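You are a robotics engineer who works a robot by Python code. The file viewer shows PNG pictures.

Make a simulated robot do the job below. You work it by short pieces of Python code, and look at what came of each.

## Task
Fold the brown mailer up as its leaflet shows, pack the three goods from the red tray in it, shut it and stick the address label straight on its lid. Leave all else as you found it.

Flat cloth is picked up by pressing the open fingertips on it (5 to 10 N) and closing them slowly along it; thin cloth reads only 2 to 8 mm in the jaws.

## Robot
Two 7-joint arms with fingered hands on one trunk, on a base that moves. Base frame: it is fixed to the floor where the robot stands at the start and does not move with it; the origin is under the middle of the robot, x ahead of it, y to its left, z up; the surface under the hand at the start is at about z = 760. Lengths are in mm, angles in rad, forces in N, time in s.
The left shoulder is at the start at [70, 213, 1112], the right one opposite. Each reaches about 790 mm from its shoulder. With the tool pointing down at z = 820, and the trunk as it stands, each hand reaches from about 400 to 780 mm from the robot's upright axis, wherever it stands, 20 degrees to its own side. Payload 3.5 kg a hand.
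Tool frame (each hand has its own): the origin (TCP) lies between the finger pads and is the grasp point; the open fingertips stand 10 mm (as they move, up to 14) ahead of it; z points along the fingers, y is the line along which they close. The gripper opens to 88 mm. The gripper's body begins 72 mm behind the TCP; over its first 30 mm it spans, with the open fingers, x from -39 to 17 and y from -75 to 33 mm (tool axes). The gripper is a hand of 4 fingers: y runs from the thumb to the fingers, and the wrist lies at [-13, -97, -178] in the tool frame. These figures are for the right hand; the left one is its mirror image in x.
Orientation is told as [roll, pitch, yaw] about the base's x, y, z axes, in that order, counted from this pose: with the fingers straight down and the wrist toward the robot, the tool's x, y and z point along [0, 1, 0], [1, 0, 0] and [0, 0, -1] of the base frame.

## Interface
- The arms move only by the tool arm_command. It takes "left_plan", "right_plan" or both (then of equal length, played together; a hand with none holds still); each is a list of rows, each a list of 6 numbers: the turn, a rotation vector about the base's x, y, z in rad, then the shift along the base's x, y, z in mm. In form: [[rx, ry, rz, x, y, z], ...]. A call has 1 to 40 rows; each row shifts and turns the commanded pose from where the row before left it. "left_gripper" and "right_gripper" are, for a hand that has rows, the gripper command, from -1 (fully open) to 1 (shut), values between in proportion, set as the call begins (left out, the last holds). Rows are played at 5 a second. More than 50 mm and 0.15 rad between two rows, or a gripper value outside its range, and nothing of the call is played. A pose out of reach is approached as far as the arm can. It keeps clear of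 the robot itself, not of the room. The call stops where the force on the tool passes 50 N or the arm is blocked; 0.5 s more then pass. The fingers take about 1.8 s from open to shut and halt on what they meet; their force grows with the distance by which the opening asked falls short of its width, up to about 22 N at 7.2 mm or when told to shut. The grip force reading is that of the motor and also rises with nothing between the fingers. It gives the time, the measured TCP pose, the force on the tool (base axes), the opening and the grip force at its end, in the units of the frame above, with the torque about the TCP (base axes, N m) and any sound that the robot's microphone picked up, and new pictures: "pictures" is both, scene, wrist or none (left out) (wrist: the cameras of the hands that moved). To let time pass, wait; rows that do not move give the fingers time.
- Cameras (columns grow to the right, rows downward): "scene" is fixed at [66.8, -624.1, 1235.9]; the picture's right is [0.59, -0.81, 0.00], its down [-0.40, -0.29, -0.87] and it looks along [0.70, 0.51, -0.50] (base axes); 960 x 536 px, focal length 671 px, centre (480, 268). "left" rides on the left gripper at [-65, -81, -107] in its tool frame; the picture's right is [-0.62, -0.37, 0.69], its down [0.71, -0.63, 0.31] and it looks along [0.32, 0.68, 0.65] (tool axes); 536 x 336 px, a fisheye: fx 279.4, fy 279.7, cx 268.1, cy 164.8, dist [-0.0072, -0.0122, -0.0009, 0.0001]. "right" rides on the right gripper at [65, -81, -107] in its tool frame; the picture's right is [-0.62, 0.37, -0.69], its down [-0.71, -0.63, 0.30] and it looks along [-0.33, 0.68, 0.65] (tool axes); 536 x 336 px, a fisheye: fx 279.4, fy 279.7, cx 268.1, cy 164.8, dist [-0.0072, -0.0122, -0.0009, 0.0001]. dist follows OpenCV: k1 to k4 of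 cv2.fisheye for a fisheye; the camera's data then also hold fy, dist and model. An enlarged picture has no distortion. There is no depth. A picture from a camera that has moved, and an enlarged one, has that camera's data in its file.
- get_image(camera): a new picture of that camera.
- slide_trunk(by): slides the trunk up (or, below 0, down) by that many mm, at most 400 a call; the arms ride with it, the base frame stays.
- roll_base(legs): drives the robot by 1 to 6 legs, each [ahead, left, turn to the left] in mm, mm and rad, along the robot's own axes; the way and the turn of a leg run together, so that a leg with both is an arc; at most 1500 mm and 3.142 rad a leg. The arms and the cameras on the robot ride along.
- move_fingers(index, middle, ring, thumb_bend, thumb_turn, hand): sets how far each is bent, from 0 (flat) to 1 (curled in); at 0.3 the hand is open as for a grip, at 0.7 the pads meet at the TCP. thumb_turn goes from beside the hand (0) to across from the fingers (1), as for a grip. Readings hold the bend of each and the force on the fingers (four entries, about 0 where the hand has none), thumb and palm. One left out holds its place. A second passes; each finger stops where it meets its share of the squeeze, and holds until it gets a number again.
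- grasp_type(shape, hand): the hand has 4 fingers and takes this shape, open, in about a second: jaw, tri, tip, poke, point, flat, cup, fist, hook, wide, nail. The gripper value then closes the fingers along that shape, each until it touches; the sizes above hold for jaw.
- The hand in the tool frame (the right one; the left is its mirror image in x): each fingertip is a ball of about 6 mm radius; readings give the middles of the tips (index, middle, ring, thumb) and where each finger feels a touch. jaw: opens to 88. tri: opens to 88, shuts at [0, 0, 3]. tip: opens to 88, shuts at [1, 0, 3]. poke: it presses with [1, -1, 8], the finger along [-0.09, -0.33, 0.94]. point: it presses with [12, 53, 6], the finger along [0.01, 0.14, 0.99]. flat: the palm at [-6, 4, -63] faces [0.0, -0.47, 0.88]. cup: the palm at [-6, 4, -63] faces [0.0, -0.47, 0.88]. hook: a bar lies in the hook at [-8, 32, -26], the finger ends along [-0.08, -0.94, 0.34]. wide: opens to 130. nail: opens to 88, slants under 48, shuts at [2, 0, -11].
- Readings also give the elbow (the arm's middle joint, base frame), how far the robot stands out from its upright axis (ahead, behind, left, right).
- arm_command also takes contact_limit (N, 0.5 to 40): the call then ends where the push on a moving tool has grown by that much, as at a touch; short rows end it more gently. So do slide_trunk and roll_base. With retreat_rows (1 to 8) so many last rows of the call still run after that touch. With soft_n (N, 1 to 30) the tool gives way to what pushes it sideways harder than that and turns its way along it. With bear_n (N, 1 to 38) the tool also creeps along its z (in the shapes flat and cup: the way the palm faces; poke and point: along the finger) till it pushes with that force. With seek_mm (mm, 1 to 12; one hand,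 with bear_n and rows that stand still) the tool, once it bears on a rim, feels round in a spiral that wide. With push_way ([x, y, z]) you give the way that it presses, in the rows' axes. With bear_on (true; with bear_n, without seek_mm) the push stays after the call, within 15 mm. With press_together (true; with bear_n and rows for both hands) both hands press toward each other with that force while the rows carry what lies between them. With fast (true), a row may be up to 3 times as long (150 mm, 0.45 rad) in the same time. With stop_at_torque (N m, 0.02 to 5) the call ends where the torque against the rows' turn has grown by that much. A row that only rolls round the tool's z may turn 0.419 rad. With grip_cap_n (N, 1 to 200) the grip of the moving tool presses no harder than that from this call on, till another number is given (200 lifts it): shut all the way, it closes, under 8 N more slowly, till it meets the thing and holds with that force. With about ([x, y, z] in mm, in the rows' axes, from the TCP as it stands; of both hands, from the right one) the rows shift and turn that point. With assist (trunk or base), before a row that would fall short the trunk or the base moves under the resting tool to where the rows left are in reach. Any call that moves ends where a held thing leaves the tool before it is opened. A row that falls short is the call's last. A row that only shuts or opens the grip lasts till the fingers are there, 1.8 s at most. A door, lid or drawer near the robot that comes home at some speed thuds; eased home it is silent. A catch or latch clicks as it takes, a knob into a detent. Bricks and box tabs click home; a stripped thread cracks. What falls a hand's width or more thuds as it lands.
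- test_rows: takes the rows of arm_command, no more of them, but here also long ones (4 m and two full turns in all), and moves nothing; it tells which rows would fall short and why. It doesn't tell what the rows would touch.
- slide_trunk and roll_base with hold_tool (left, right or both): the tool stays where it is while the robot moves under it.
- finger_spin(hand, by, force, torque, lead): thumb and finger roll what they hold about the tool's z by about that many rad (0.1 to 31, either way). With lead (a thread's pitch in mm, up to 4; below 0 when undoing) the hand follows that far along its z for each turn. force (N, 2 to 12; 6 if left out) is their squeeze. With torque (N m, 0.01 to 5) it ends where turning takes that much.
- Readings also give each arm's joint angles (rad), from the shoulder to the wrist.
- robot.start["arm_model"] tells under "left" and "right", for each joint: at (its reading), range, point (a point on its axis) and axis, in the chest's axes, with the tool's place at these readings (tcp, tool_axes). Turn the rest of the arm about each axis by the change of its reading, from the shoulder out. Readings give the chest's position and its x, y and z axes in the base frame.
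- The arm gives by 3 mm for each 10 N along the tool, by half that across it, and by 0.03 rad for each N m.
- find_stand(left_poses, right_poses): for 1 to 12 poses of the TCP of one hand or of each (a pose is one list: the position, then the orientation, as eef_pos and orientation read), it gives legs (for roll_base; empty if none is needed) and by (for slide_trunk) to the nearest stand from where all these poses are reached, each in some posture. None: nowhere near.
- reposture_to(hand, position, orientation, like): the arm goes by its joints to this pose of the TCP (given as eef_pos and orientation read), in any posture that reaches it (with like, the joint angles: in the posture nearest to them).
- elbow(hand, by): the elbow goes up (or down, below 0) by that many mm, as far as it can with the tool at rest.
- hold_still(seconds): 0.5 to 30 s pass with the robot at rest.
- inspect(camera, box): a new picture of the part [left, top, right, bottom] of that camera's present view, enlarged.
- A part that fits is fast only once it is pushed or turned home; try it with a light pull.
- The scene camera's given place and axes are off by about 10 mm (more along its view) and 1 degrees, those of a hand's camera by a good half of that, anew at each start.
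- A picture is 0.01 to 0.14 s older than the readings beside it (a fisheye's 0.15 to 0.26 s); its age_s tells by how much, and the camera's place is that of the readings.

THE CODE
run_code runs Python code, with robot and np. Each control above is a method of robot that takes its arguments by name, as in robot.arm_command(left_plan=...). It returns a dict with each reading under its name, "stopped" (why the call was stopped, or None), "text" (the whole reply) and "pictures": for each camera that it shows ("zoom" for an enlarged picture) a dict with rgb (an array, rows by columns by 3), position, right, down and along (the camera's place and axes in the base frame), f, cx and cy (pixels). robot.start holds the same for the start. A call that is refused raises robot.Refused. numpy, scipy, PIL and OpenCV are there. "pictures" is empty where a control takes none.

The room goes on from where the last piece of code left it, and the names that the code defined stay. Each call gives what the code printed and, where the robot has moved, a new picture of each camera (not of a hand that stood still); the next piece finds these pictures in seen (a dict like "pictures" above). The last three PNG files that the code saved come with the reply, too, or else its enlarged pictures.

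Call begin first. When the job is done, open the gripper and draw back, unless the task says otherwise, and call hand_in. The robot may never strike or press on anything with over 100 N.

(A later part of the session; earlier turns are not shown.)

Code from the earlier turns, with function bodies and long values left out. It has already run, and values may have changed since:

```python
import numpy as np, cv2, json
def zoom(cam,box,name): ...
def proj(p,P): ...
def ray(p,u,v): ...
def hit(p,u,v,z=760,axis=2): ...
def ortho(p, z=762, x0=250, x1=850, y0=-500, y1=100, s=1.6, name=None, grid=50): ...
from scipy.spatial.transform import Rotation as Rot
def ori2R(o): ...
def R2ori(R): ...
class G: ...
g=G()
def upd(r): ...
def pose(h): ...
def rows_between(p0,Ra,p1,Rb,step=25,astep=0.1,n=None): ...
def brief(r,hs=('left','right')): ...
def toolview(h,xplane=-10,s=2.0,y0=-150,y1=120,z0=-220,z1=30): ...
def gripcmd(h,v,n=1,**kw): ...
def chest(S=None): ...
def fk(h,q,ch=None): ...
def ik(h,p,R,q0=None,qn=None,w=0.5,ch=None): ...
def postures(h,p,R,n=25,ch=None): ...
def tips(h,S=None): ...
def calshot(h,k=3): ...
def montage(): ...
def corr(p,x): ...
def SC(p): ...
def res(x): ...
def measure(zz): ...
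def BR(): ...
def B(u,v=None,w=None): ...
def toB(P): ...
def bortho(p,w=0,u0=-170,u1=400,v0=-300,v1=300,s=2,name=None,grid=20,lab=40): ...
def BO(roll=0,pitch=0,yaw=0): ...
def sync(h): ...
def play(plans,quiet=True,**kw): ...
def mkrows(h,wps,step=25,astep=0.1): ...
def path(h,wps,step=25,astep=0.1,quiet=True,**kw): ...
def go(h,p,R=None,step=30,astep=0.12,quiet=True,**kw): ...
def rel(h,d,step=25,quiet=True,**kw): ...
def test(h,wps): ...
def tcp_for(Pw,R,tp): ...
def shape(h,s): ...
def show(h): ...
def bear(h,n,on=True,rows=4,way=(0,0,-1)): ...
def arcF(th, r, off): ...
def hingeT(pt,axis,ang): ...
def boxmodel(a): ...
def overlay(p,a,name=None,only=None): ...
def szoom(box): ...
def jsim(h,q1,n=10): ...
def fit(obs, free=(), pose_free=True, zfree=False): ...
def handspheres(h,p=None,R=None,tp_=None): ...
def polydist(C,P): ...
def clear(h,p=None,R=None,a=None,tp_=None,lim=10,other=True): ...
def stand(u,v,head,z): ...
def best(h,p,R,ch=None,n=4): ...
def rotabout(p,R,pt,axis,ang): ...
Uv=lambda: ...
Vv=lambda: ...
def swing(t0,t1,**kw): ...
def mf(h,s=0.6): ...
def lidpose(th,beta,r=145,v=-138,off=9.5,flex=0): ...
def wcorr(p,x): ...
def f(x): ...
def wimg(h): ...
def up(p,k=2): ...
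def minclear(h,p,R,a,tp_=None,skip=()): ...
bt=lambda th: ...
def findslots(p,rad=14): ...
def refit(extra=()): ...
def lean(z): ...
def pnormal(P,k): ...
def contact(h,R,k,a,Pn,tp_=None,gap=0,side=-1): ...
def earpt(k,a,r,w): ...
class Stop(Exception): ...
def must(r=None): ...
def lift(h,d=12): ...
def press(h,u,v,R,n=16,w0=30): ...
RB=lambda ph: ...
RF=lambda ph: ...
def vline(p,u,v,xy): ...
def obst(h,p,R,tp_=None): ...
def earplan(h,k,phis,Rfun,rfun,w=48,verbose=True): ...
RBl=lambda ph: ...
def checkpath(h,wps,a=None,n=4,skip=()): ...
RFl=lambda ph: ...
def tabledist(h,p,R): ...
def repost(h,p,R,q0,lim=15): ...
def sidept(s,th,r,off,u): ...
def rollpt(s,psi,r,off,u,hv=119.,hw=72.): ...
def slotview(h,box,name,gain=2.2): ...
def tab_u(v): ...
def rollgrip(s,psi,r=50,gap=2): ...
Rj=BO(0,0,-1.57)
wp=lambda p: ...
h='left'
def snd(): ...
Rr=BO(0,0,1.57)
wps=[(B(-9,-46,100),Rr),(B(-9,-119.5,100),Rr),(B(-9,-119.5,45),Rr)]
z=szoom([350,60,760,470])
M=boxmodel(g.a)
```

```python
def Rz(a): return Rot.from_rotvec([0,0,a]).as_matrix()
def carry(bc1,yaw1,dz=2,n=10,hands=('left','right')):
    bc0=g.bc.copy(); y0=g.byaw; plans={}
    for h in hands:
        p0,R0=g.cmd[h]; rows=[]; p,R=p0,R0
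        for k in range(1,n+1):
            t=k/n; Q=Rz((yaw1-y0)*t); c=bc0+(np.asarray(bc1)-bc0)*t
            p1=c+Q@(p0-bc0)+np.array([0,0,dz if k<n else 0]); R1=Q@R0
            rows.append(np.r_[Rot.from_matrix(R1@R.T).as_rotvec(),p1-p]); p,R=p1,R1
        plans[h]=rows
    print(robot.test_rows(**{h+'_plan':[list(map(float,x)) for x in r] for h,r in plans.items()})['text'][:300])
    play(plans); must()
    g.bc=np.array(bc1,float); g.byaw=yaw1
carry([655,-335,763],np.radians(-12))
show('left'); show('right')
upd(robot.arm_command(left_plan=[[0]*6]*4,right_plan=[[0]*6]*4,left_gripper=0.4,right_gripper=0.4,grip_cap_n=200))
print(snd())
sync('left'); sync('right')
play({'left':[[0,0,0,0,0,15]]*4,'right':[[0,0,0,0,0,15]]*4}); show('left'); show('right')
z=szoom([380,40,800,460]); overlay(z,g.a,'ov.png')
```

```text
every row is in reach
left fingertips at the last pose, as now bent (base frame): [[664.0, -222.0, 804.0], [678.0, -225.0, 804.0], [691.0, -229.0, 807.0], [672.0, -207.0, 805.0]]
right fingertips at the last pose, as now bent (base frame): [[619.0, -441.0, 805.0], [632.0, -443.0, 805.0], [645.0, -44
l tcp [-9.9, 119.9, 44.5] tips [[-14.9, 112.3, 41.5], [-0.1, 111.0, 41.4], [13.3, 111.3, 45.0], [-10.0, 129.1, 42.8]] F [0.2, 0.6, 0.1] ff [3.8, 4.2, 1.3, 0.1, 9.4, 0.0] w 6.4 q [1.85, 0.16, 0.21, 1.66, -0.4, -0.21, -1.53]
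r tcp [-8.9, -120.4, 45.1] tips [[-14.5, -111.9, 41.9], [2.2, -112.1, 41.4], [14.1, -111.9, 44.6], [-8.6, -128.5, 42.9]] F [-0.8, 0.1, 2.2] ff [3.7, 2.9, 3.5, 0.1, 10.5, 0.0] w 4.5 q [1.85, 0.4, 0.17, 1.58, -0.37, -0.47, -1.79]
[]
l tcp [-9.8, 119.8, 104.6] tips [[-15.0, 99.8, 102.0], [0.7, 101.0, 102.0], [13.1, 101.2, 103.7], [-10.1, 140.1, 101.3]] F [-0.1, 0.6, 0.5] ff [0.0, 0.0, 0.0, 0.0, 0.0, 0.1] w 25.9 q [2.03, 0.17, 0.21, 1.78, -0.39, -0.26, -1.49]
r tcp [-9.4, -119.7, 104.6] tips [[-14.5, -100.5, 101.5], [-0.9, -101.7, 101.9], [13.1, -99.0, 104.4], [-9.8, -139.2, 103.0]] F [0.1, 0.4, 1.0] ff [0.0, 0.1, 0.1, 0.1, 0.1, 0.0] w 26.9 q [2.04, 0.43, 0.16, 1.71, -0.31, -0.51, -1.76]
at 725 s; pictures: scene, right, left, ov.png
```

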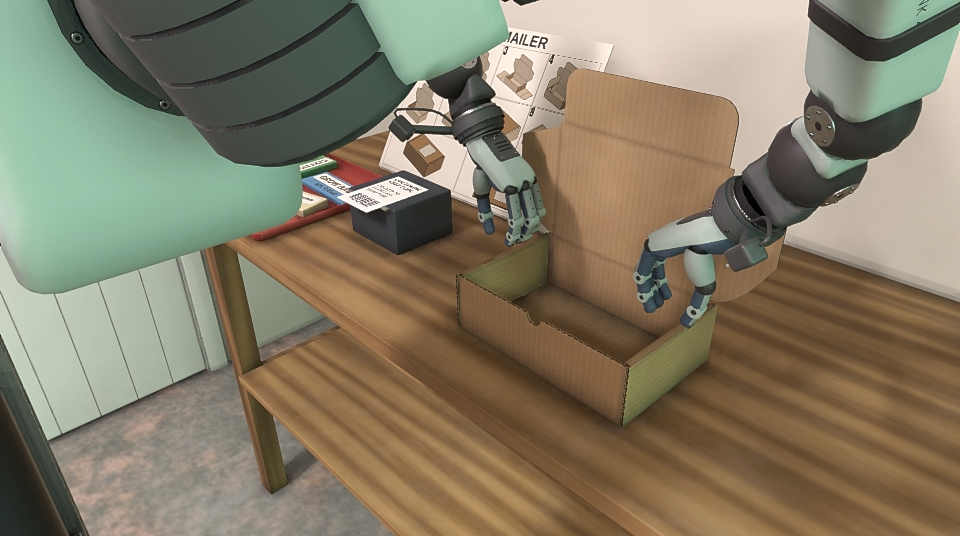

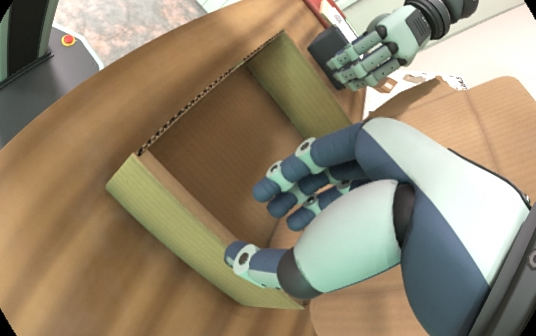

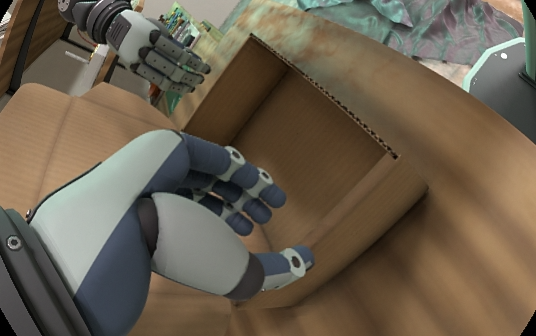

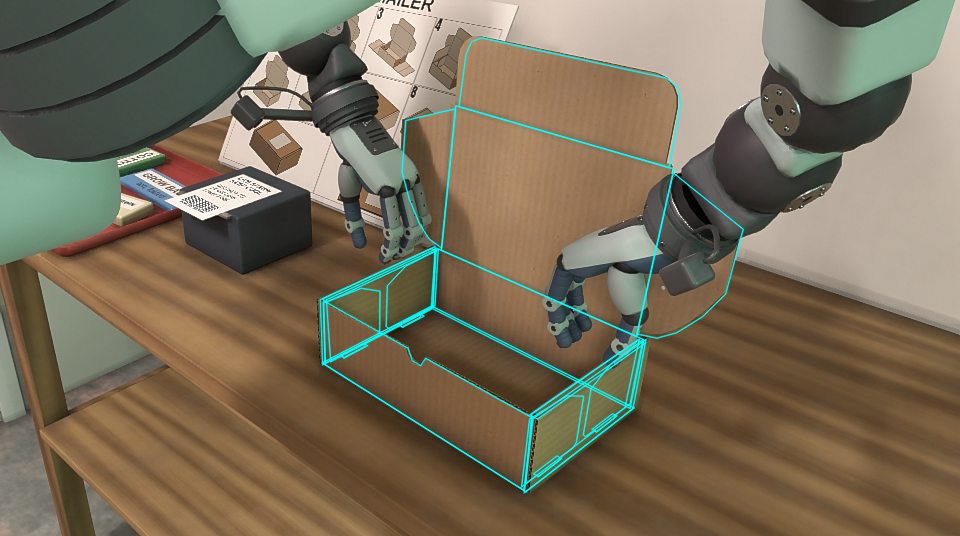

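```python
g.a.update(Wr=0,Wl=0,T=0)
upd(robot.arm_command(left_plan=[[0]*6]*3,right_plan=[[0]*6]*3,left_gripper=-1,right_gripper=-1)); sync('left'); sync('right')
def wingpt(s,a,r,hh):
    M=boxmodel(a); L=M['L']; W=M['Wl' if s>0 else 'Wr']
    e=(W[6]-W[0]); e/=np.linalg.norm(e); d=W[4]-W[0]; d-=e*(d@e); d/=np.linalg.norm(d)
    return W[0]+e*hh+d*r
def wingplan(h,s,phis,Rf,r=45,hh=90,a0=None,gap=0):
    out=[]; k='Wl' if s>0 else 'Wr'; sx=1 if h=='right' else -1
    for ph in phis:
        a=dict(a0 or g.a); a[k]=ph; R=Rf(ph)
        T=np.array(g.S[h+'_fingertips'],float)
        # lead finger: blend from index (phi=0) over middle (90) to ring (130)
        tp=np.array([np.interp(ph,[0,45,90,130],T[[0,0,1,2],i]) for i in range(3)])
        Pn=wingpt(s,a,r,hh)-BR().T@R@tp
        p,R,who=contact(h,R,k,a,Pn,gap=gap); out.append((p,R))
        print(ph,toB(p).round(),who,minclear(h,p,R,a,skip=(k,)),obst(h,p,R),round(best(h,p,R,n=3)[0],2))
    return out
Rl=BO(0,0,-1.57)
clear('left',B(22,-22,10),Rl,lim=30,other=False); print(best('left',B(22,-22,10),Rl))
phis=[-15,0,15,30,45,60,75,90,100,110,120,125]
W=wingplan('right',-1,phis,lambda ph:BO(0,0,1.57))
```

```text
base:f0 12,tip0 1,f1 10,tip1 -1,f2 14,tip2 3,thumb 19,tip3 2 | B:palm 17,f2 19,tip2 25 | L:wrist 9,link 16,flange 10,palm 16,f2 19 | T:wrist 20 | Wl:wrist 21 | table tip1 2
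(np.float64(0.3655581537878617), array([ 1.54544166, -0.03577581,  0.63186571,  1.18044679, -0.01261732,
       -0.32544467, -1.52390315]))
-15 [ 116. -201.  162.] f0 (np.float64(33.0), 'L:f0') (382, 'leaf:f2') 0.88
0 [ 106. -206.  163.] f0 (np.float64(33.6), 'L:f0') (390, 'leaf:f2') 0.91
15 [  94. -209.  164.] f0 (np.float64(34.6), 'L:f0') (396, 'leaf:f2') 0.94
30 [  82. -208.  165.] f0 (np.float64(35.3), 'L:f1') (399, 'leaf:f2') 0.96
45 [  70. -204.  165.] f0 (np.float64(29.7), 'L:f2') (400, 'leaf:f2') 0.97
60 [  55. -198.  167.] f0 (np.float64(24.1), 'L:f2') (400, 'leaf:f2') 0.92
75 [  41. -187.  168.] f0 (np.float64(21.3), 'L:f2') (396, 'leaf:tip2') 0.88
90 [  30. -175.  169.] f2 (np.float64(24.8), 'L:f2') (389, 'leaf:tip2') 0.85
100 [  24. -168.  168.] f2 (np.float64(29.7), 'L:f2') (385, 'leaf:tip2') 0.84
110 [  20. -159.  168.] f2 (np.float64(33.5), 'L:f2') (380, 'leaf:tip2') 0.84
120 [  18. -150.  167.] f2 (np.float64(35.0), 'L:f2') (373, 'leaf:tip2') 0.85
125 [  18. -145.  166.] f2 (np.float64(34.9), 'L:f2') (368, 'leaf:tip2') 0.85
at 727 s; pictures: scene, right, left
```

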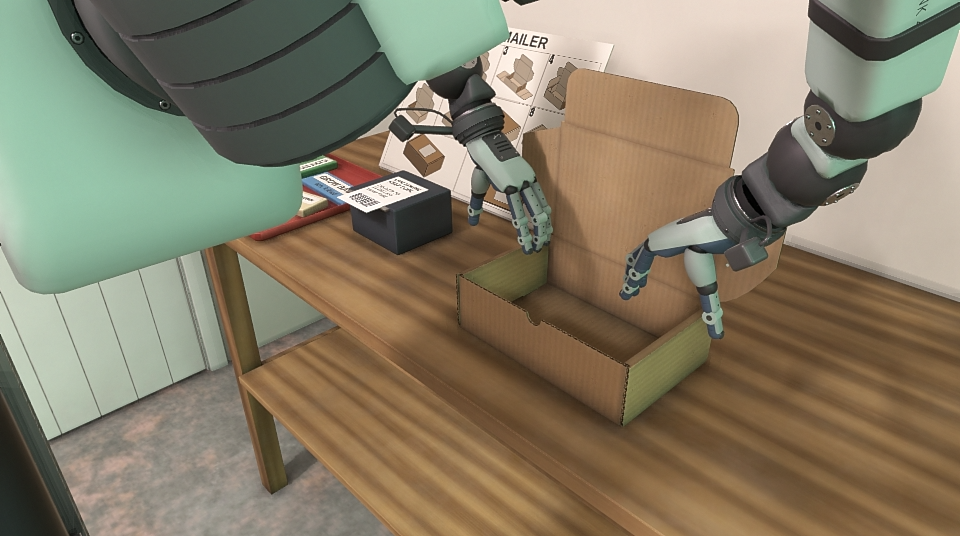

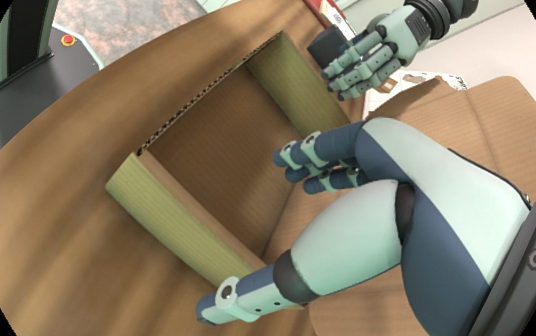

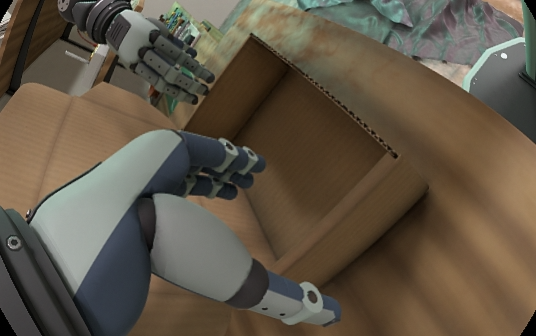

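```python
wr=[(B(-15,-160,125),Rr),(B(-5,-262,165),Rr),(B(125,-262,165),Rr),(B(122,-206,162),Rr)]
m=checkpath('right',wr)
path('right',wr,step=25); must(); show('right')
wl=[(B(-9,-22,104),Rl),(B(10,-22,40),Rl),(B(26,-22,28),Rl)]
m=checkpath('left',wl)
path('left',wl,step=20); must(); show('left')
go('left',B(26,-22,11.5),step=6); bear('left',18,rows=8)
z=szoom([440,40,860,460]); overlay(z,g.a,'ov.png')
```

```text
[(11.2, 'Wr:f0@3'), (354.0, 'leaf:tip2@0'), (123.0, 'hand@0')]
every row is in reach
r tcp [122.8, -206.3, 163.0] tips [[111.1, -158.5, 161.6], [124.9, -157.4, 160.0], [138.1, -153.6, 162.5], [129.9, -255.5, 162.8]] F [-0.7, 0.7, -0.1] ff [0.0, 0.1, 0.0, 0.1, 0.0, 0.0] w 87.2 q [1.72, 0.43, 0.43, 0.72, -0.31, -1.31, -1.75]
[(6.2, 'L:wrist@2'), (186.0, 'dispTop:tip3@0'), (113.0, 'hand@0')]
every row is in reach
l tcp [26.3, -22.6, 26.6] tips [[20.7, -71.6, 24.2], [36.2, -73.1, 21.8], [48.7, -72.4, 26.0], [26.2, 27.0, 25.6]] F [0.7, -0.4, 0.5] ff [0.0, 0.0, 0.0, 0.0, 0.0, 0.0] w 81.2 q [1.67, -0.14, 0.38, 1.23, -0.28, -0.3, -1.28]
l tcp [27.5, -22.5, 9.1] tips [[22.1, -71.5, 8.3], [36.9, -71.0, 7.4], [50.1, -72.2, 10.5], [27.3, 27.1, 6.4]] F [-0.7, 6.2, 18.7] ff [0.0, 17.4, 0.0, 0.0, 1.2, 0.0] w 78.3 q [1.59, -0.13, 0.37, 1.15, -0.31, -0.3, -1.31]
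at 739 s; pictures: scene, right, left, ov.png
```

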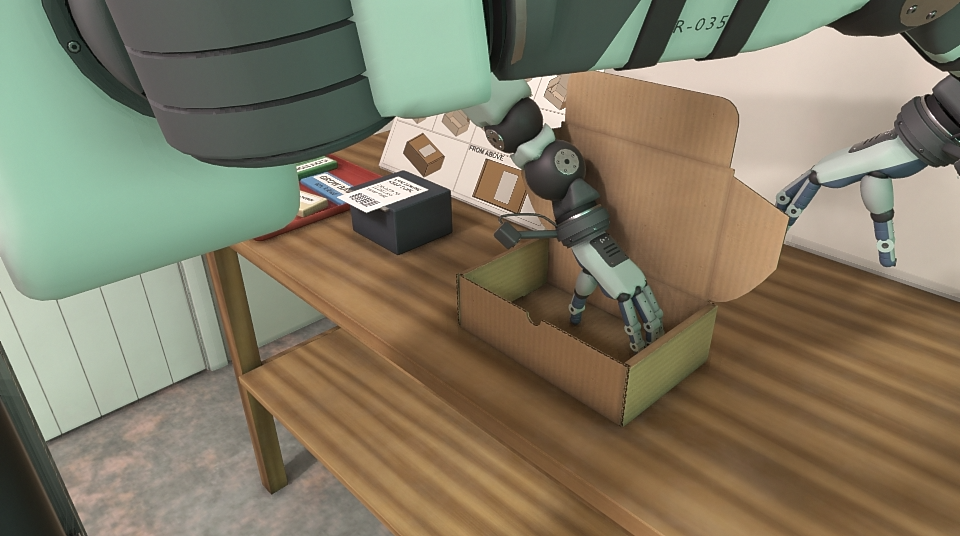

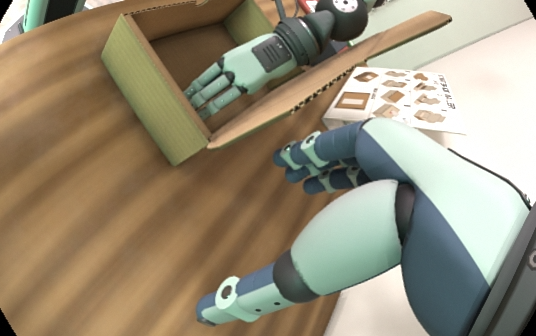

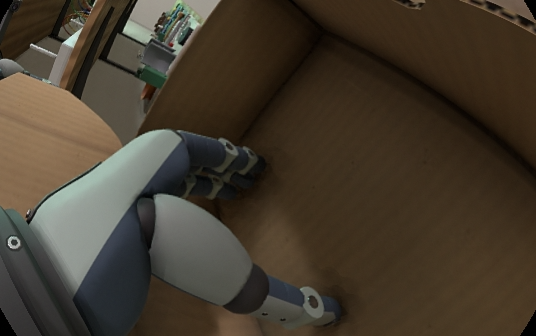

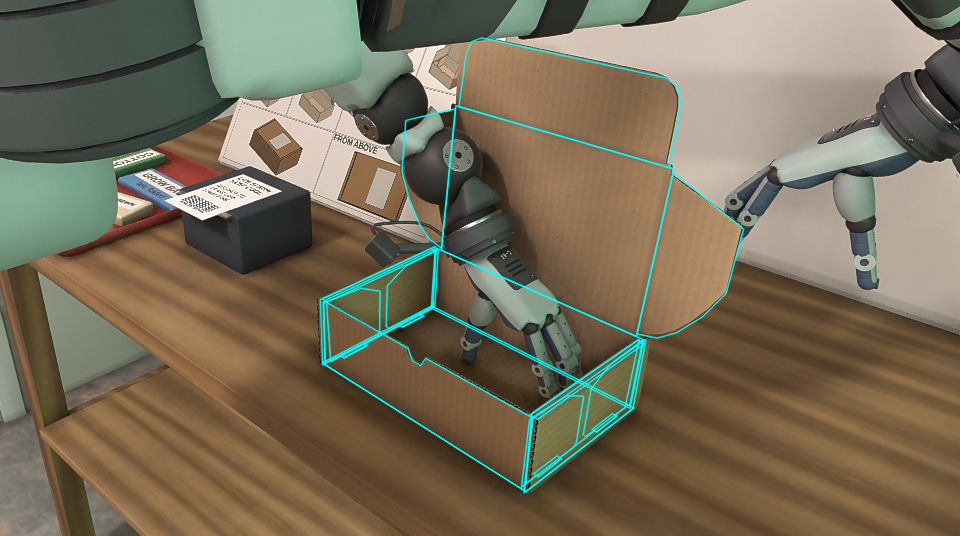

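```python
sync('left')
Rt=Rot.from_rotvec(-0.045*Uv()).as_matrix()@g.cmd['left'][1]
go('left',g.cmd['left'][0]+[0,0,-2],Rt); bear('left',20,rows=8)
a0=dict(g.a); a0['L']=g.a['L']+3
W=wingplan('right',-1,phis,lambda ph:BO(0,0,1.57),a0=a0)
for ph,w in list(zip(phis,W))[1:6]:
    path('right',[w],step=5,contact_limit=6); print(ph,g.S['stopped']); show('right')
    if not g.ok: break
show('left')
a=dict(a0); a['Wr']=ph
z=szoom([440,40,860,460]); overlay(z,a,'ov.png')
```

```text
l tcp [28.3, -23.8, 6.8] tips [[23.1, -72.9, 6.2], [37.7, -73.9, 5.9], [51.0, -73.5, 8.3], [27.8, 27.3, 4.2]] F [-0.1, -0.7, 21.4] ff [0.0, 4.9, 0.0, 0.1, 16.2, 0.0] w 78.7 q [1.58, -0.13, 0.37, 1.14, -0.31, -0.3, -1.31]
-15 [ 109. -201.  163.] f0 (np.float64(33.4), 'L:f0') (385, 'leaf:f2') 0.89
0 [  99. -206.  164.] f0 (np.float64(33.6), 'L:f0') (392, 'leaf:f2') 0.92
15 [  88. -208.  164.] f0 (np.float64(34.1), 'L:f0') (398, 'leaf:f2') 0.94
30 [  76. -207.  164.] f0 (np.float64(34.5), 'L:f1') (401, 'leaf:f2') 0.97
45 [  64. -203.  165.] f0 (np.float64(29.6), 'L:f2') (401, 'leaf:f2') 0.96
60 [  50. -198.  165.] f0 (np.float64(23.6), 'L:f2') (401, 'leaf:f2') 0.91
75 [  36. -187.  166.] f0 (np.float64(20.1), 'L:f2') (397, 'leaf:tip2') 0.87
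90 [  25. -174.  167.] f2 (np.float64(22.9), 'L:f2') (391, 'leaf:tip2') 0.85
100 [  20. -168.  166.] f2 (np.float64(27.7), 'L:f2') (387, 'leaf:tip2') 0.84
110 [  15. -160.  166.] f2 (np.float64(31.2), 'L:f2') (382, 'leaf:tip2') 0.84
120 [  13. -150.  165.] f2 (np.float64(32.6), 'L:f2') (375, 'leaf:tip2') 0.85
125 [  13. -145.  165.] f2 (np.float64(32.6), 'L:f2') (371, 'leaf:tip2') 0.85
0 None
r tcp [100.6, -205.7, 164.3] tips [[96.0, -156.7, 163.4], [109.8, -157.6, 161.9], [123.4, -155.8, 164.3], [100.4, -255.4, 163.6]] F [0.4, -0.4, -0.1] ff [0.1, 0.1, 0.1, 0.0, 0.0, 0.0] w 87.2 q [1.89, 0.5, 0.32, 1.04, -0.3, -1.07, -1.68]
15 None
r tcp [88.1, -207.6, 163.5] tips [[84.1, -157.1, 162.4], [97.4, -159.5, 160.8], [111.1, -157.8, 163.2], [87.8, -257.3, 163.0]] F [0.8, -1.0, -0.3] ff [0.5, 0.0, 0.0, 0.1, 0.0, 0.0] w 88.0 q [1.93, 0.53, 0.33, 1.13, -0.22, -1.03, -1.76]
30 None
r tcp [76.3, -206.9, 163.1] tips [[72.4, -156.4, 161.6], [85.8, -158.8, 160.2], [99.4, -157.1, 162.6], [75.9, -256.6, 162.8]] F [2.0, -2.1, -0.6] ff [2.4, 0.1, 0.0, 0.1, 0.0, 0.1] w 88.0 q [1.98, 0.55, 0.28, 1.23, -0.21, -0.98, -1.78]
45 None
r tcp [64.8, -203.3, 164.9] tips [[60.8, -153.3, 162.9], [74.4, -155.3, 161.8], [88.0, -153.5, 164.2], [64.2, -253.0, 164.8]] F [2.6, -1.6, -1.6] ff [3.2, 0.1, 0.1, 0.1, 0.1, 0.0] w 86.2 q [2.03, 0.55, 0.26, 1.31, -0.21, -0.93, -1.78]
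60 None
r tcp [49.9, -199.1, 165.5] tips [[44.2, -147.7, 163.3], [59.5, -151.1, 162.4], [73.1, -149.4, 164.8], [49.3, -248.8, 165.4]] F [2.9, -1.6, 0.6] ff [2.6, 0.0, 0.0, 0.0, 0.0, 0.1] w 88.1 q [2.08, 0.56, 0.22, 1.4, -0.21, -0.88, -1.79]
l tcp [26.8, -24.6, 8.6] tips [[21.5, -73.6, 8.1], [35.8, -74.4, 6.5], [49.5, -74.2, 10.3], [27.0, 24.4, 5.7]] F [-2.0, 0.6, 19.7] ff [0.1, 7.6, 0.0, 0.0, 12.9, 0.1] w 78.4 q [1.57, -0.13, 0.37, 1.13, -0.32, -0.3, -1.31]
at 752 s; pictures: scene, right, ov.png
```

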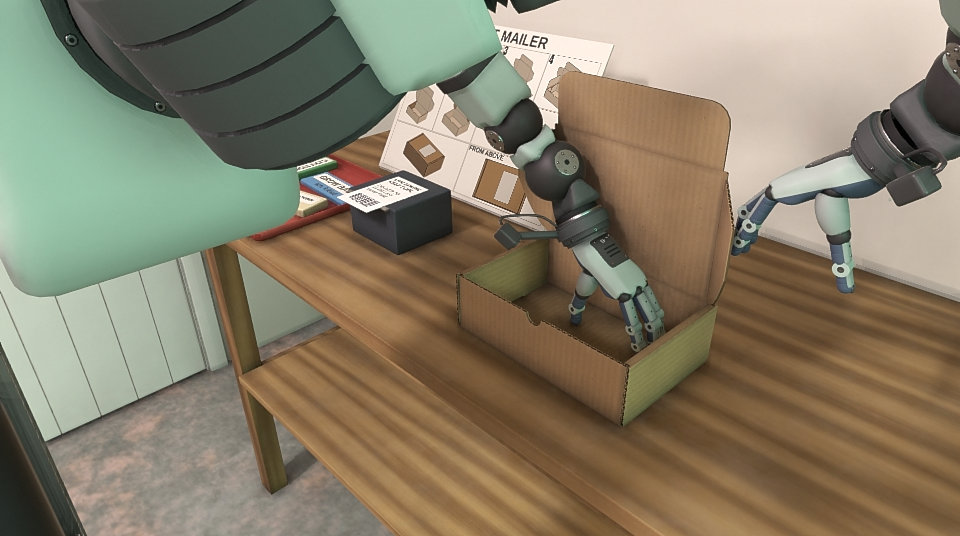

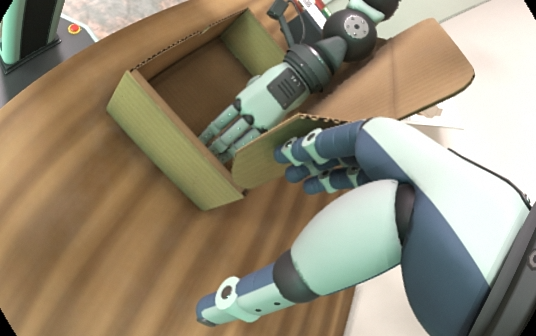

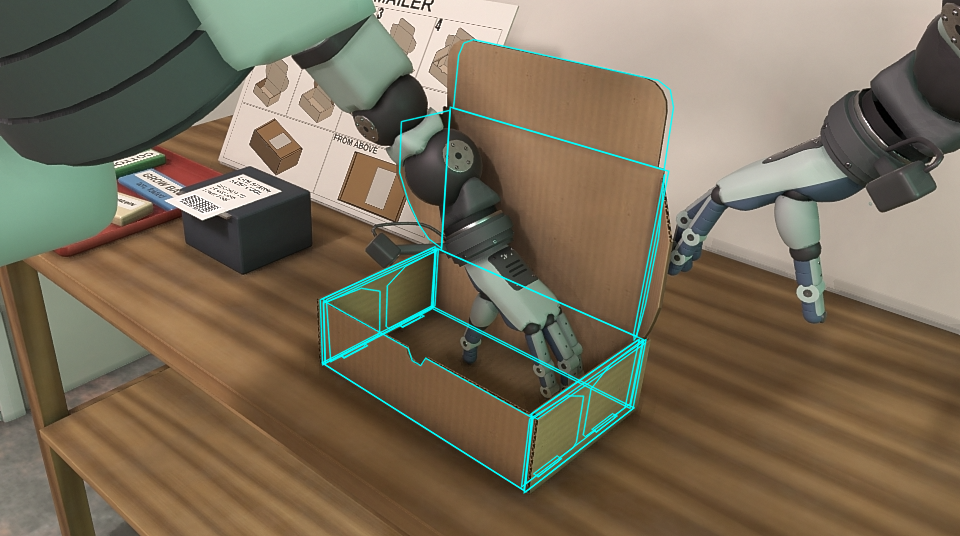

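```python
for ph,w in list(zip(phis,W))[6:11]:
    path('right',[w],step=5,contact_limit=6); print(ph,g.S['stopped']); show('right')
    if not g.ok: break
a=dict(g.a); a['Wr']=ph
z=szoom([600,120,800,340]); overlay(z,a,'ov.png')
w=wimg('right'); overlay(up(w) if False else w,a,'ov2.png')
```

```text
75 None
r tcp [36.2, -187.9, 165.5] tips [[31.8, -136.8, 162.9], [45.8, -139.9, 162.6], [59.4, -138.2, 164.9], [35.6, -237.6, 165.2]] F [0.2, -1.8, -0.8] ff [1.7, 0.0, 0.0, 0.0, 0.0, 0.0] w 88.1 q [2.12, 0.56, 0.2, 1.5, -0.2, -0.82, -1.8]
90 None
r tcp [24.5, -173.0, 167.1] tips [[19.0, -122.2, 164.6], [34.9, -124.8, 163.9], [47.7, -123.2, 166.7], [24.0, -222.7, 166.7]] F [1.4, -2.3, 0.1] ff [0.0, 2.3, 0.0, 0.0, 0.0, 0.1] w 85.7 q [2.16, 0.56, 0.22, 1.58, -0.15, -0.78, -1.81]
100 None
r tcp [18.8, -166.5, 165.0] tips [[14.7, -117.1, 162.6], [26.5, -116.2, 161.5], [42.1, -116.8, 164.6], [18.3, -216.2, 164.6]] F [0.2, -1.7, -0.6] ff [0.1, 2.0, 0.0, 0.0, 0.0, 0.1] w 88.0 q [2.17, 0.56, 0.22, 1.61, -0.15, -0.75, -1.81]
110 None
r tcp [16.0, -159.6, 166.6] tips [[11.9, -110.1, 164.2], [25.5, -109.3, 163.2], [39.2, -109.8, 166.2], [15.5, -209.3, 166.2]] F [0.9, -2.3, 0.2] ff [0.0, 1.3, 0.5, 0.0, 0.1, 0.1] w 88.0 q [2.17, 0.55, 0.22, 1.64, -0.15, -0.72, -1.8]
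120 None
r tcp [13.1, -150.7, 166.0] tips [[8.8, -101.3, 163.7], [22.7, -99.1, 162.8], [35.6, -101.6, 164.8], [12.8, -200.4, 165.5]] F [-0.4, -2.2, -0.4] ff [0.1, 0.1, 2.1, 0.1, 0.0, 0.1] w 87.5 q [2.18, 0.54, 0.24, 1.66, -0.15, -0.7, -1.79]
at 760 s; pictures: scene, right, ov.png, ov2.png
```

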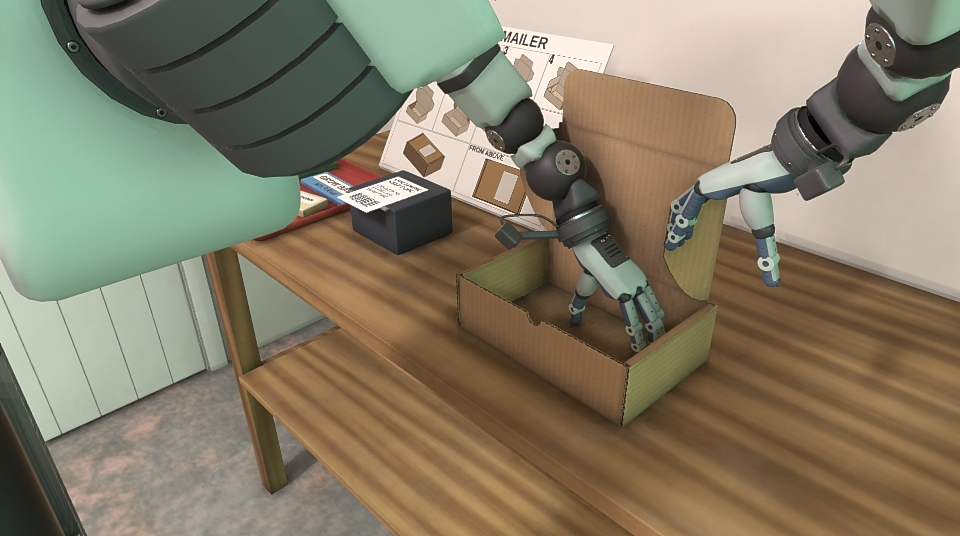

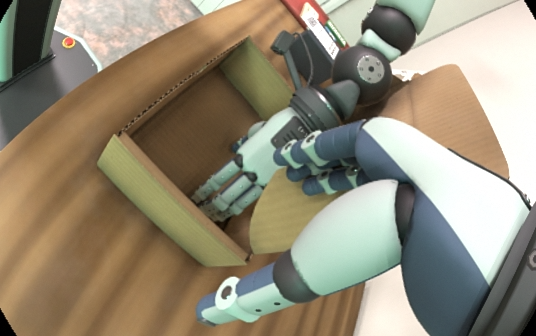

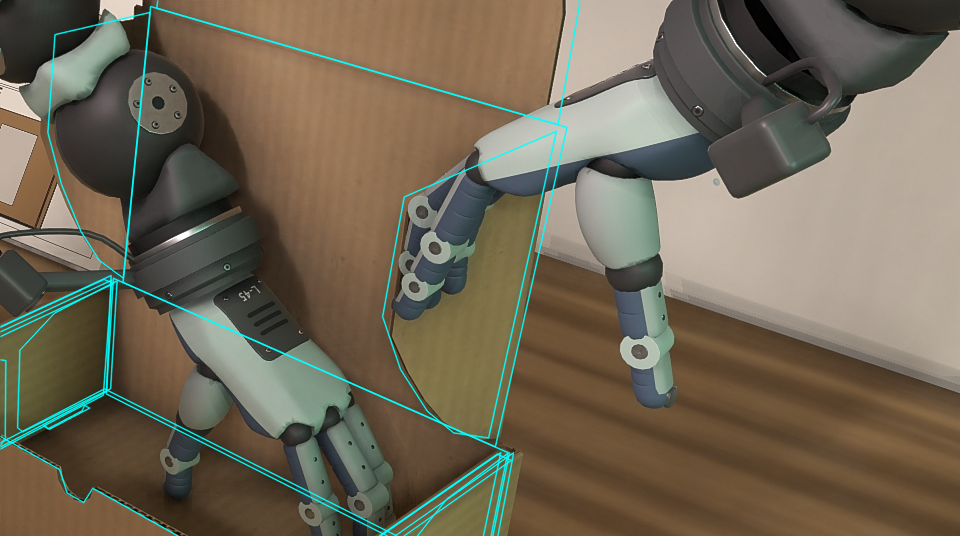

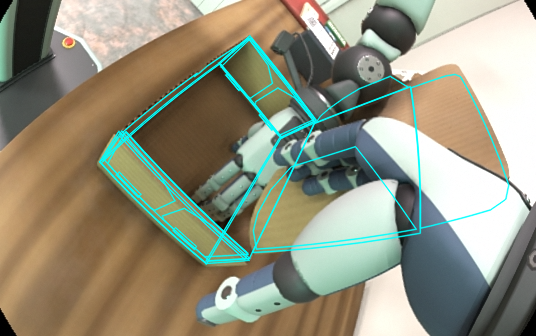

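```python
print(mf('right',2))
path('right',[W[9],W[7],(B(30,-215,167),Rr),(B(40,-250,170),Rr)],step=10); show('right'); mf('right',1)
a=dict(g.a); a['Wr']=85
z=szoom([600,120,800,340]); overlay(z,a,'ov.png')
w=wimg('right'); overlay(w,a,'ov2.png')
```

```text
[-0.41 -1.4   0.33]
r tcp [40.5, -249.6, 170.5] tips [[28.6, -201.5, 168.5], [42.2, -199.0, 167.6], [55.4, -196.4, 171.4], [47.9, -298.8, 169.8]] F [-1.0, -0.3, -0.2] ff [0.0, 0.1, 0.0, 0.1, 0.0, 0.1] w 87.7 q [2.06, 0.6, 0.17, 1.26, -0.25, -1.11, -1.94]
at 768 s; pictures: scene, right, ov.png, ov2.png
```

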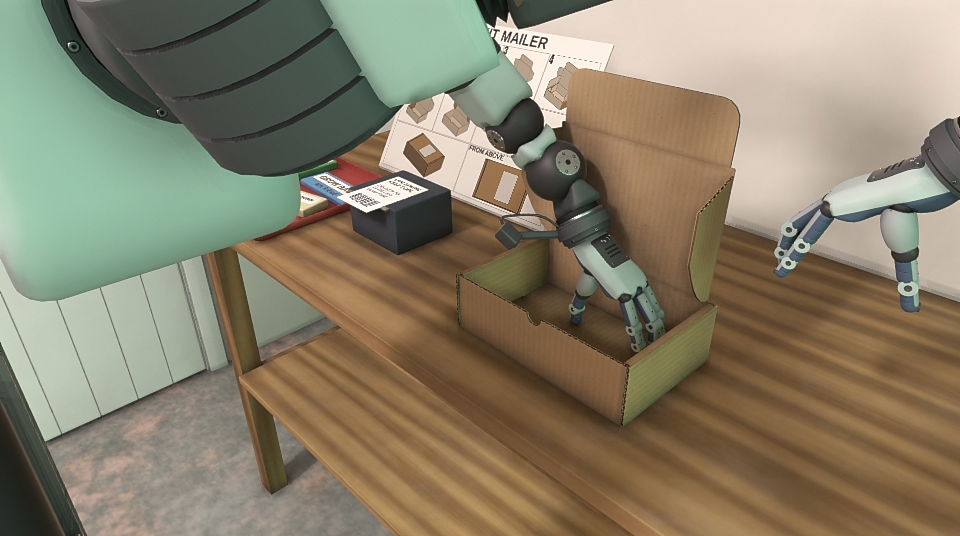

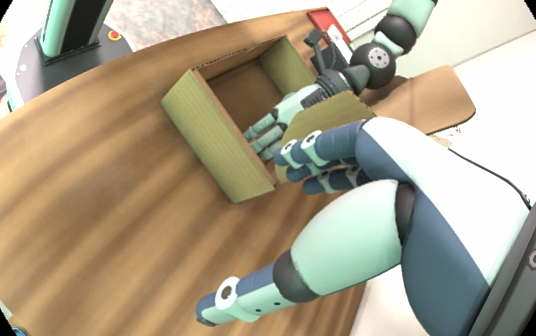

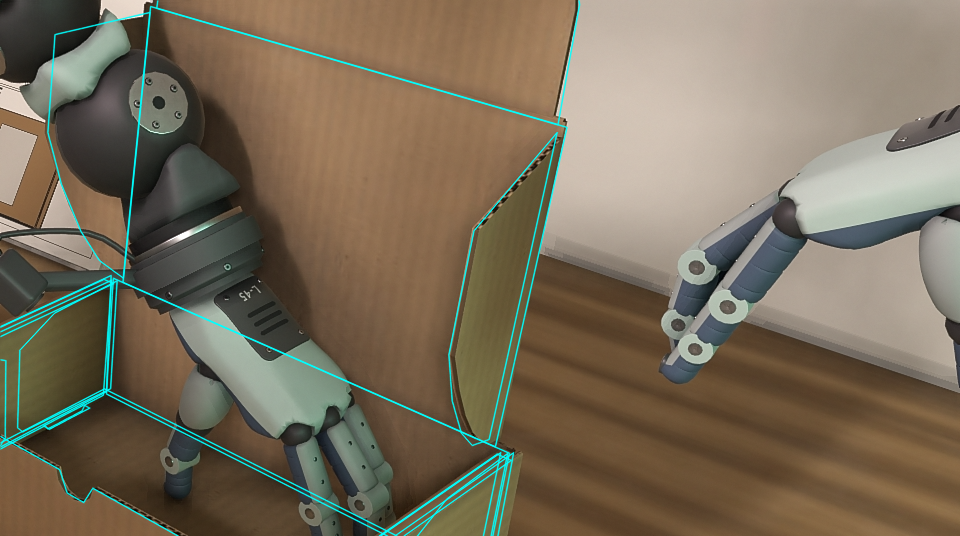

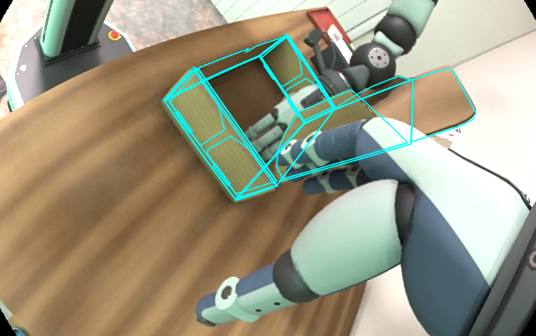

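```python
W2=wingplan('right',-1,[125,131],lambda ph:BO(0,0,1.57),a0=a0)
path('right',[(B(28,-195,167),Rr)],step=20)
path('right',[W[7],W[9],W[10]]+W2,step=6,contact_limit=6); show('right'); print(mf('right',2))
path('right',[W[9],W[7],(B(30,-215,167),Rr)],step=10); show('right'); mf('right',1)
a=dict(g.a); a['Wr']=92
z=szoom([600,120,800,340]); overlay(z,a,'ov.png')
```

```text
125 [  13. -146.  164.] f2 (np.float64(32.6), 'L:f2') (371, 'leaf:tip2') 0.86
131 [  14. -140.  163.] f2 (np.float64(31.4), 'L:f2') (366, 'leaf:tip2') 0.86
r tcp [14.3, -140.7, 162.9] tips [[10.1, -91.3, 160.7], [23.8, -90.9, 158.7], [37.4, -90.5, 163.6], [13.8, -190.4, 162.4]] F [0.1, -3.0, -0.1] ff [0.0, 0.0, 1.8, 0.1, 0.0, 0.1] w 87.7 q [2.17, 0.53, 0.25, 1.67, -0.15, -0.68, -1.78]
[-0.48 -1.66 -0.02]
r tcp [30.9, -214.9, 167.9] tips [[19.0, -166.7, 165.8], [32.5, -164.1, 163.7], [45.7, -162.3, 168.1], [38.2, -264.0, 167.4]] F [-0.1, 0.5, -0.5] ff [0.1, 0.0, 0.1, 0.1, 0.0, 0.0] w 87.7 q [2.1, 0.56, 0.17, 1.4, -0.23, -1.0, -1.93]
at 780 s; pictures: scene, right, ov.png
```

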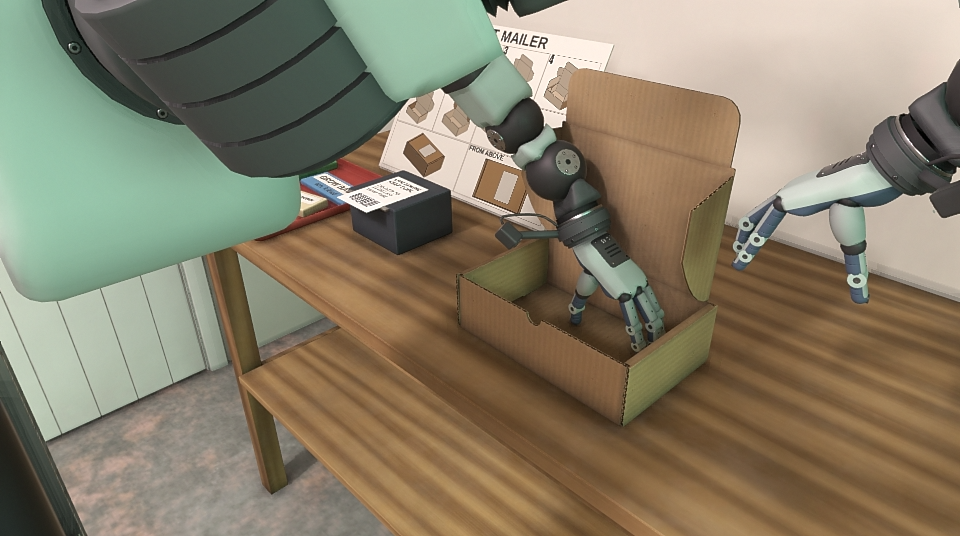

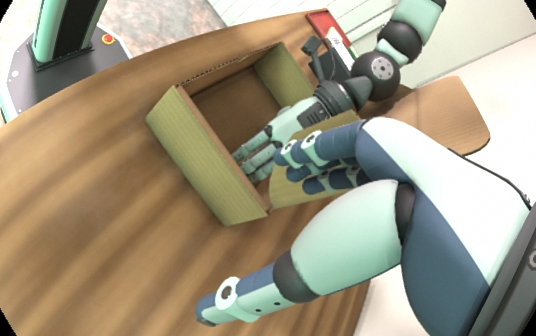

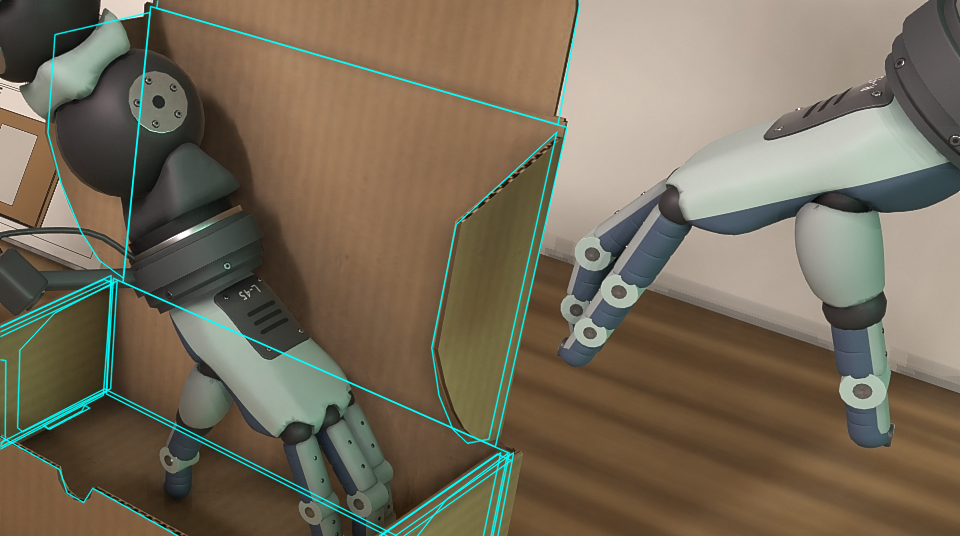

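```python
g.a['Wr']=91
lift('left',14)
wl=[(B(8,-22,45),Rl),(B(-15,-10,104),Rl),(B(-20,160,135),Rl),(B(-5,262,175),Rl),(B(125,262,175),Rl),(B(122,206,162),Rl)]
m=checkpath('left',wl)
if m>4: path('left',wl,step=25); must(); show('left')
pp=B(26,44,10); q,e=ik('right',pp,Rr,q0=[1.6,0,0.3,1.2,-0.3,-0.3,-1.4]); print(q.round(2),e); o=fk('right',q); print([np.round(toB(x)) for x in o[2]])
clear('right',pp,Rr,lim=30)
```

```text
[(9.8, 'L:wrist@0'), (94.0, 'dispTop:tip3@3'), (91.0, 'hand@1')]
every row is in reach
l tcp [122.9, 206.6, 161.3] tips [[117.5, 157.6, 159.0], [132.6, 156.5, 158.0], [145.5, 156.8, 160.8], [122.5, 257.8, 160.7]] F [-0.4, -0.7, 0.2] ff [0.0, 0.0, 0.0, 0.0, 0.0, 0.1] w 84.4 q [1.94, 0.32, 0.23, 1.16, -0.47, -0.83, -1.39]
[ 1.62 -0.02  0.29  1.18 -0.41 -0.51 -1.52] 0.0005547526636980509
[array([-391.,  -83.,  430.]), array([-394., -150.,  430.]), array([-305., -152.,  434.]), array([ -97., -147.,  417.]), array([ 24., -94., 237.]), array([ 53., -50., 188.]), array([ 48., -17., 144.])]
base:f0 12,tip0 1,f1 11,tip1 -1,f2 15,tip2 4,thumb 19,tip3 3 | B:palm 16,f2 19,tip2 29 | L:wrist -10,link 2,flange -1,palm 7,f2 19 | T:wrist 5 | eFl:f0 19,tip0 25,f1 30 | eBl:f0 14,tip0 19,f1 12,tip1 16,f2 7,tip2 14 | Ol:f0 17,tip0 22,f1 16,tip1 20,f2 11,tip2 18 | Sl:f0 25,f1 24,f2 19 | Il:f0 13,tip0 18,f1 12,tip1 16,f2 7,tip2 14 | Wr:wrist 15 | table tip1 2 | hand palm-tip0 122
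at 789 s; pictures: scene, left
```

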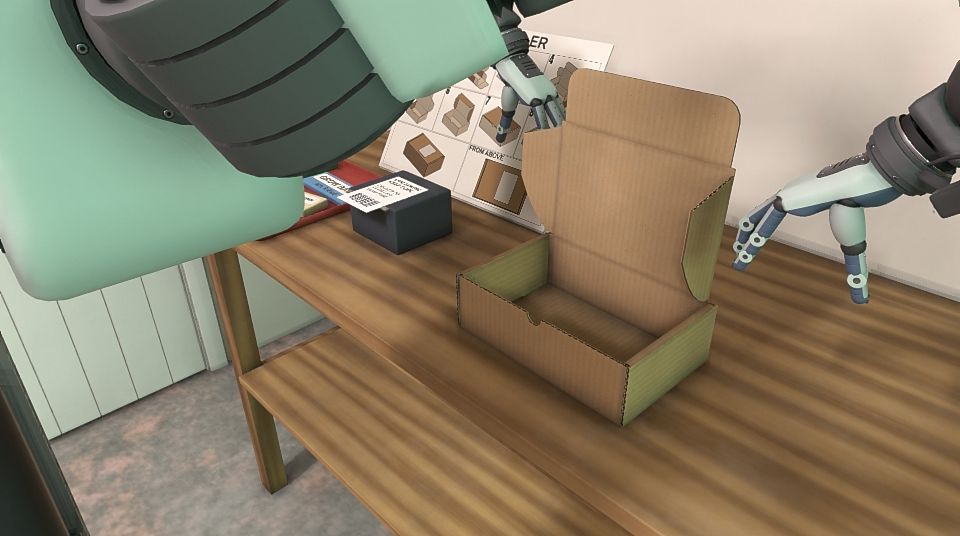

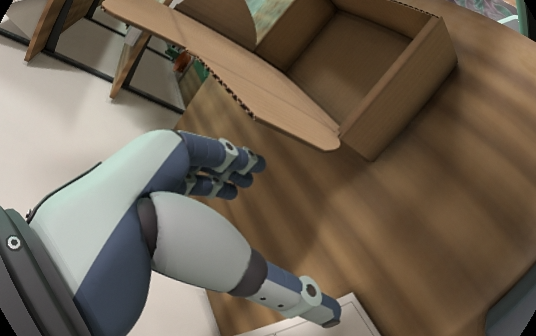

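```python
Rr=BO(0,0,1.57); Rl=BO(0,0,-1.57)
gripcmd('right',0,n=4); sync('right')
pp=B(26,58,10); clear('right',pp,Rr,lim=30)
q,e=ik('right',pp,Rr,q0=[1.6,0,0.3,1.2,-0.3,-0.3,-1.4]); print(q.round(2),e); o=fk('right',q); print([np.round(toB(x)) for x in o[2]])
wr=[(B(-45,-200,170),Rr),(B(-45,20,150),Rr),(B(-20,58,100),Rr),(B(10,58,45),Rr),(B(26,58,28),Rr)]
m=checkpath('right',wr)
```

```text
base:f0 10,tip0 0,f1 10,tip1 0,f2 13,tip2 4,thumb 17,tip3 0 | B:palm 14,f2 15,tip2 20 | L:wrist 5,link 12,flange 6,palm 12,f2 15 | T:wrist 17 | eFl:f0 19 | eBl:f0 7,tip0 25,f1 7,tip1 25,f2 4,tip2 24 | Ol:f0 10,tip0 28,f1 10,tip1 28,f2 8,tip2 27 | Sl:palm 28,f0 18,f1 18,f2 18 | Il:palm 29,f0 6,tip0 24,f1 6,tip1 24,f2 4,tip2 23 | Wl:f2 26 | Wr:wrist 26 | table tip0 3 | hand palm-tip0 115
[ 1.64 -0.02  0.32  1.26 -0.35 -0.36 -1.43] 0.00011032299337013602
[array([-391.,  -82.,  430.]), array([-394., -150.,  430.]), array([-306., -151.,  436.]), array([ -97., -145.,  424.]), array([ 13., -82., 240.]), array([ 38., -39., 188.]), array([ 39.,  -6., 144.])]
[(2.1, 'Sl:f2@4'), (174.0, 'leaf:f2@4'), (104.0, 'hand@4')]
every row is in reach
at 791 s; pictures: scene, right
```

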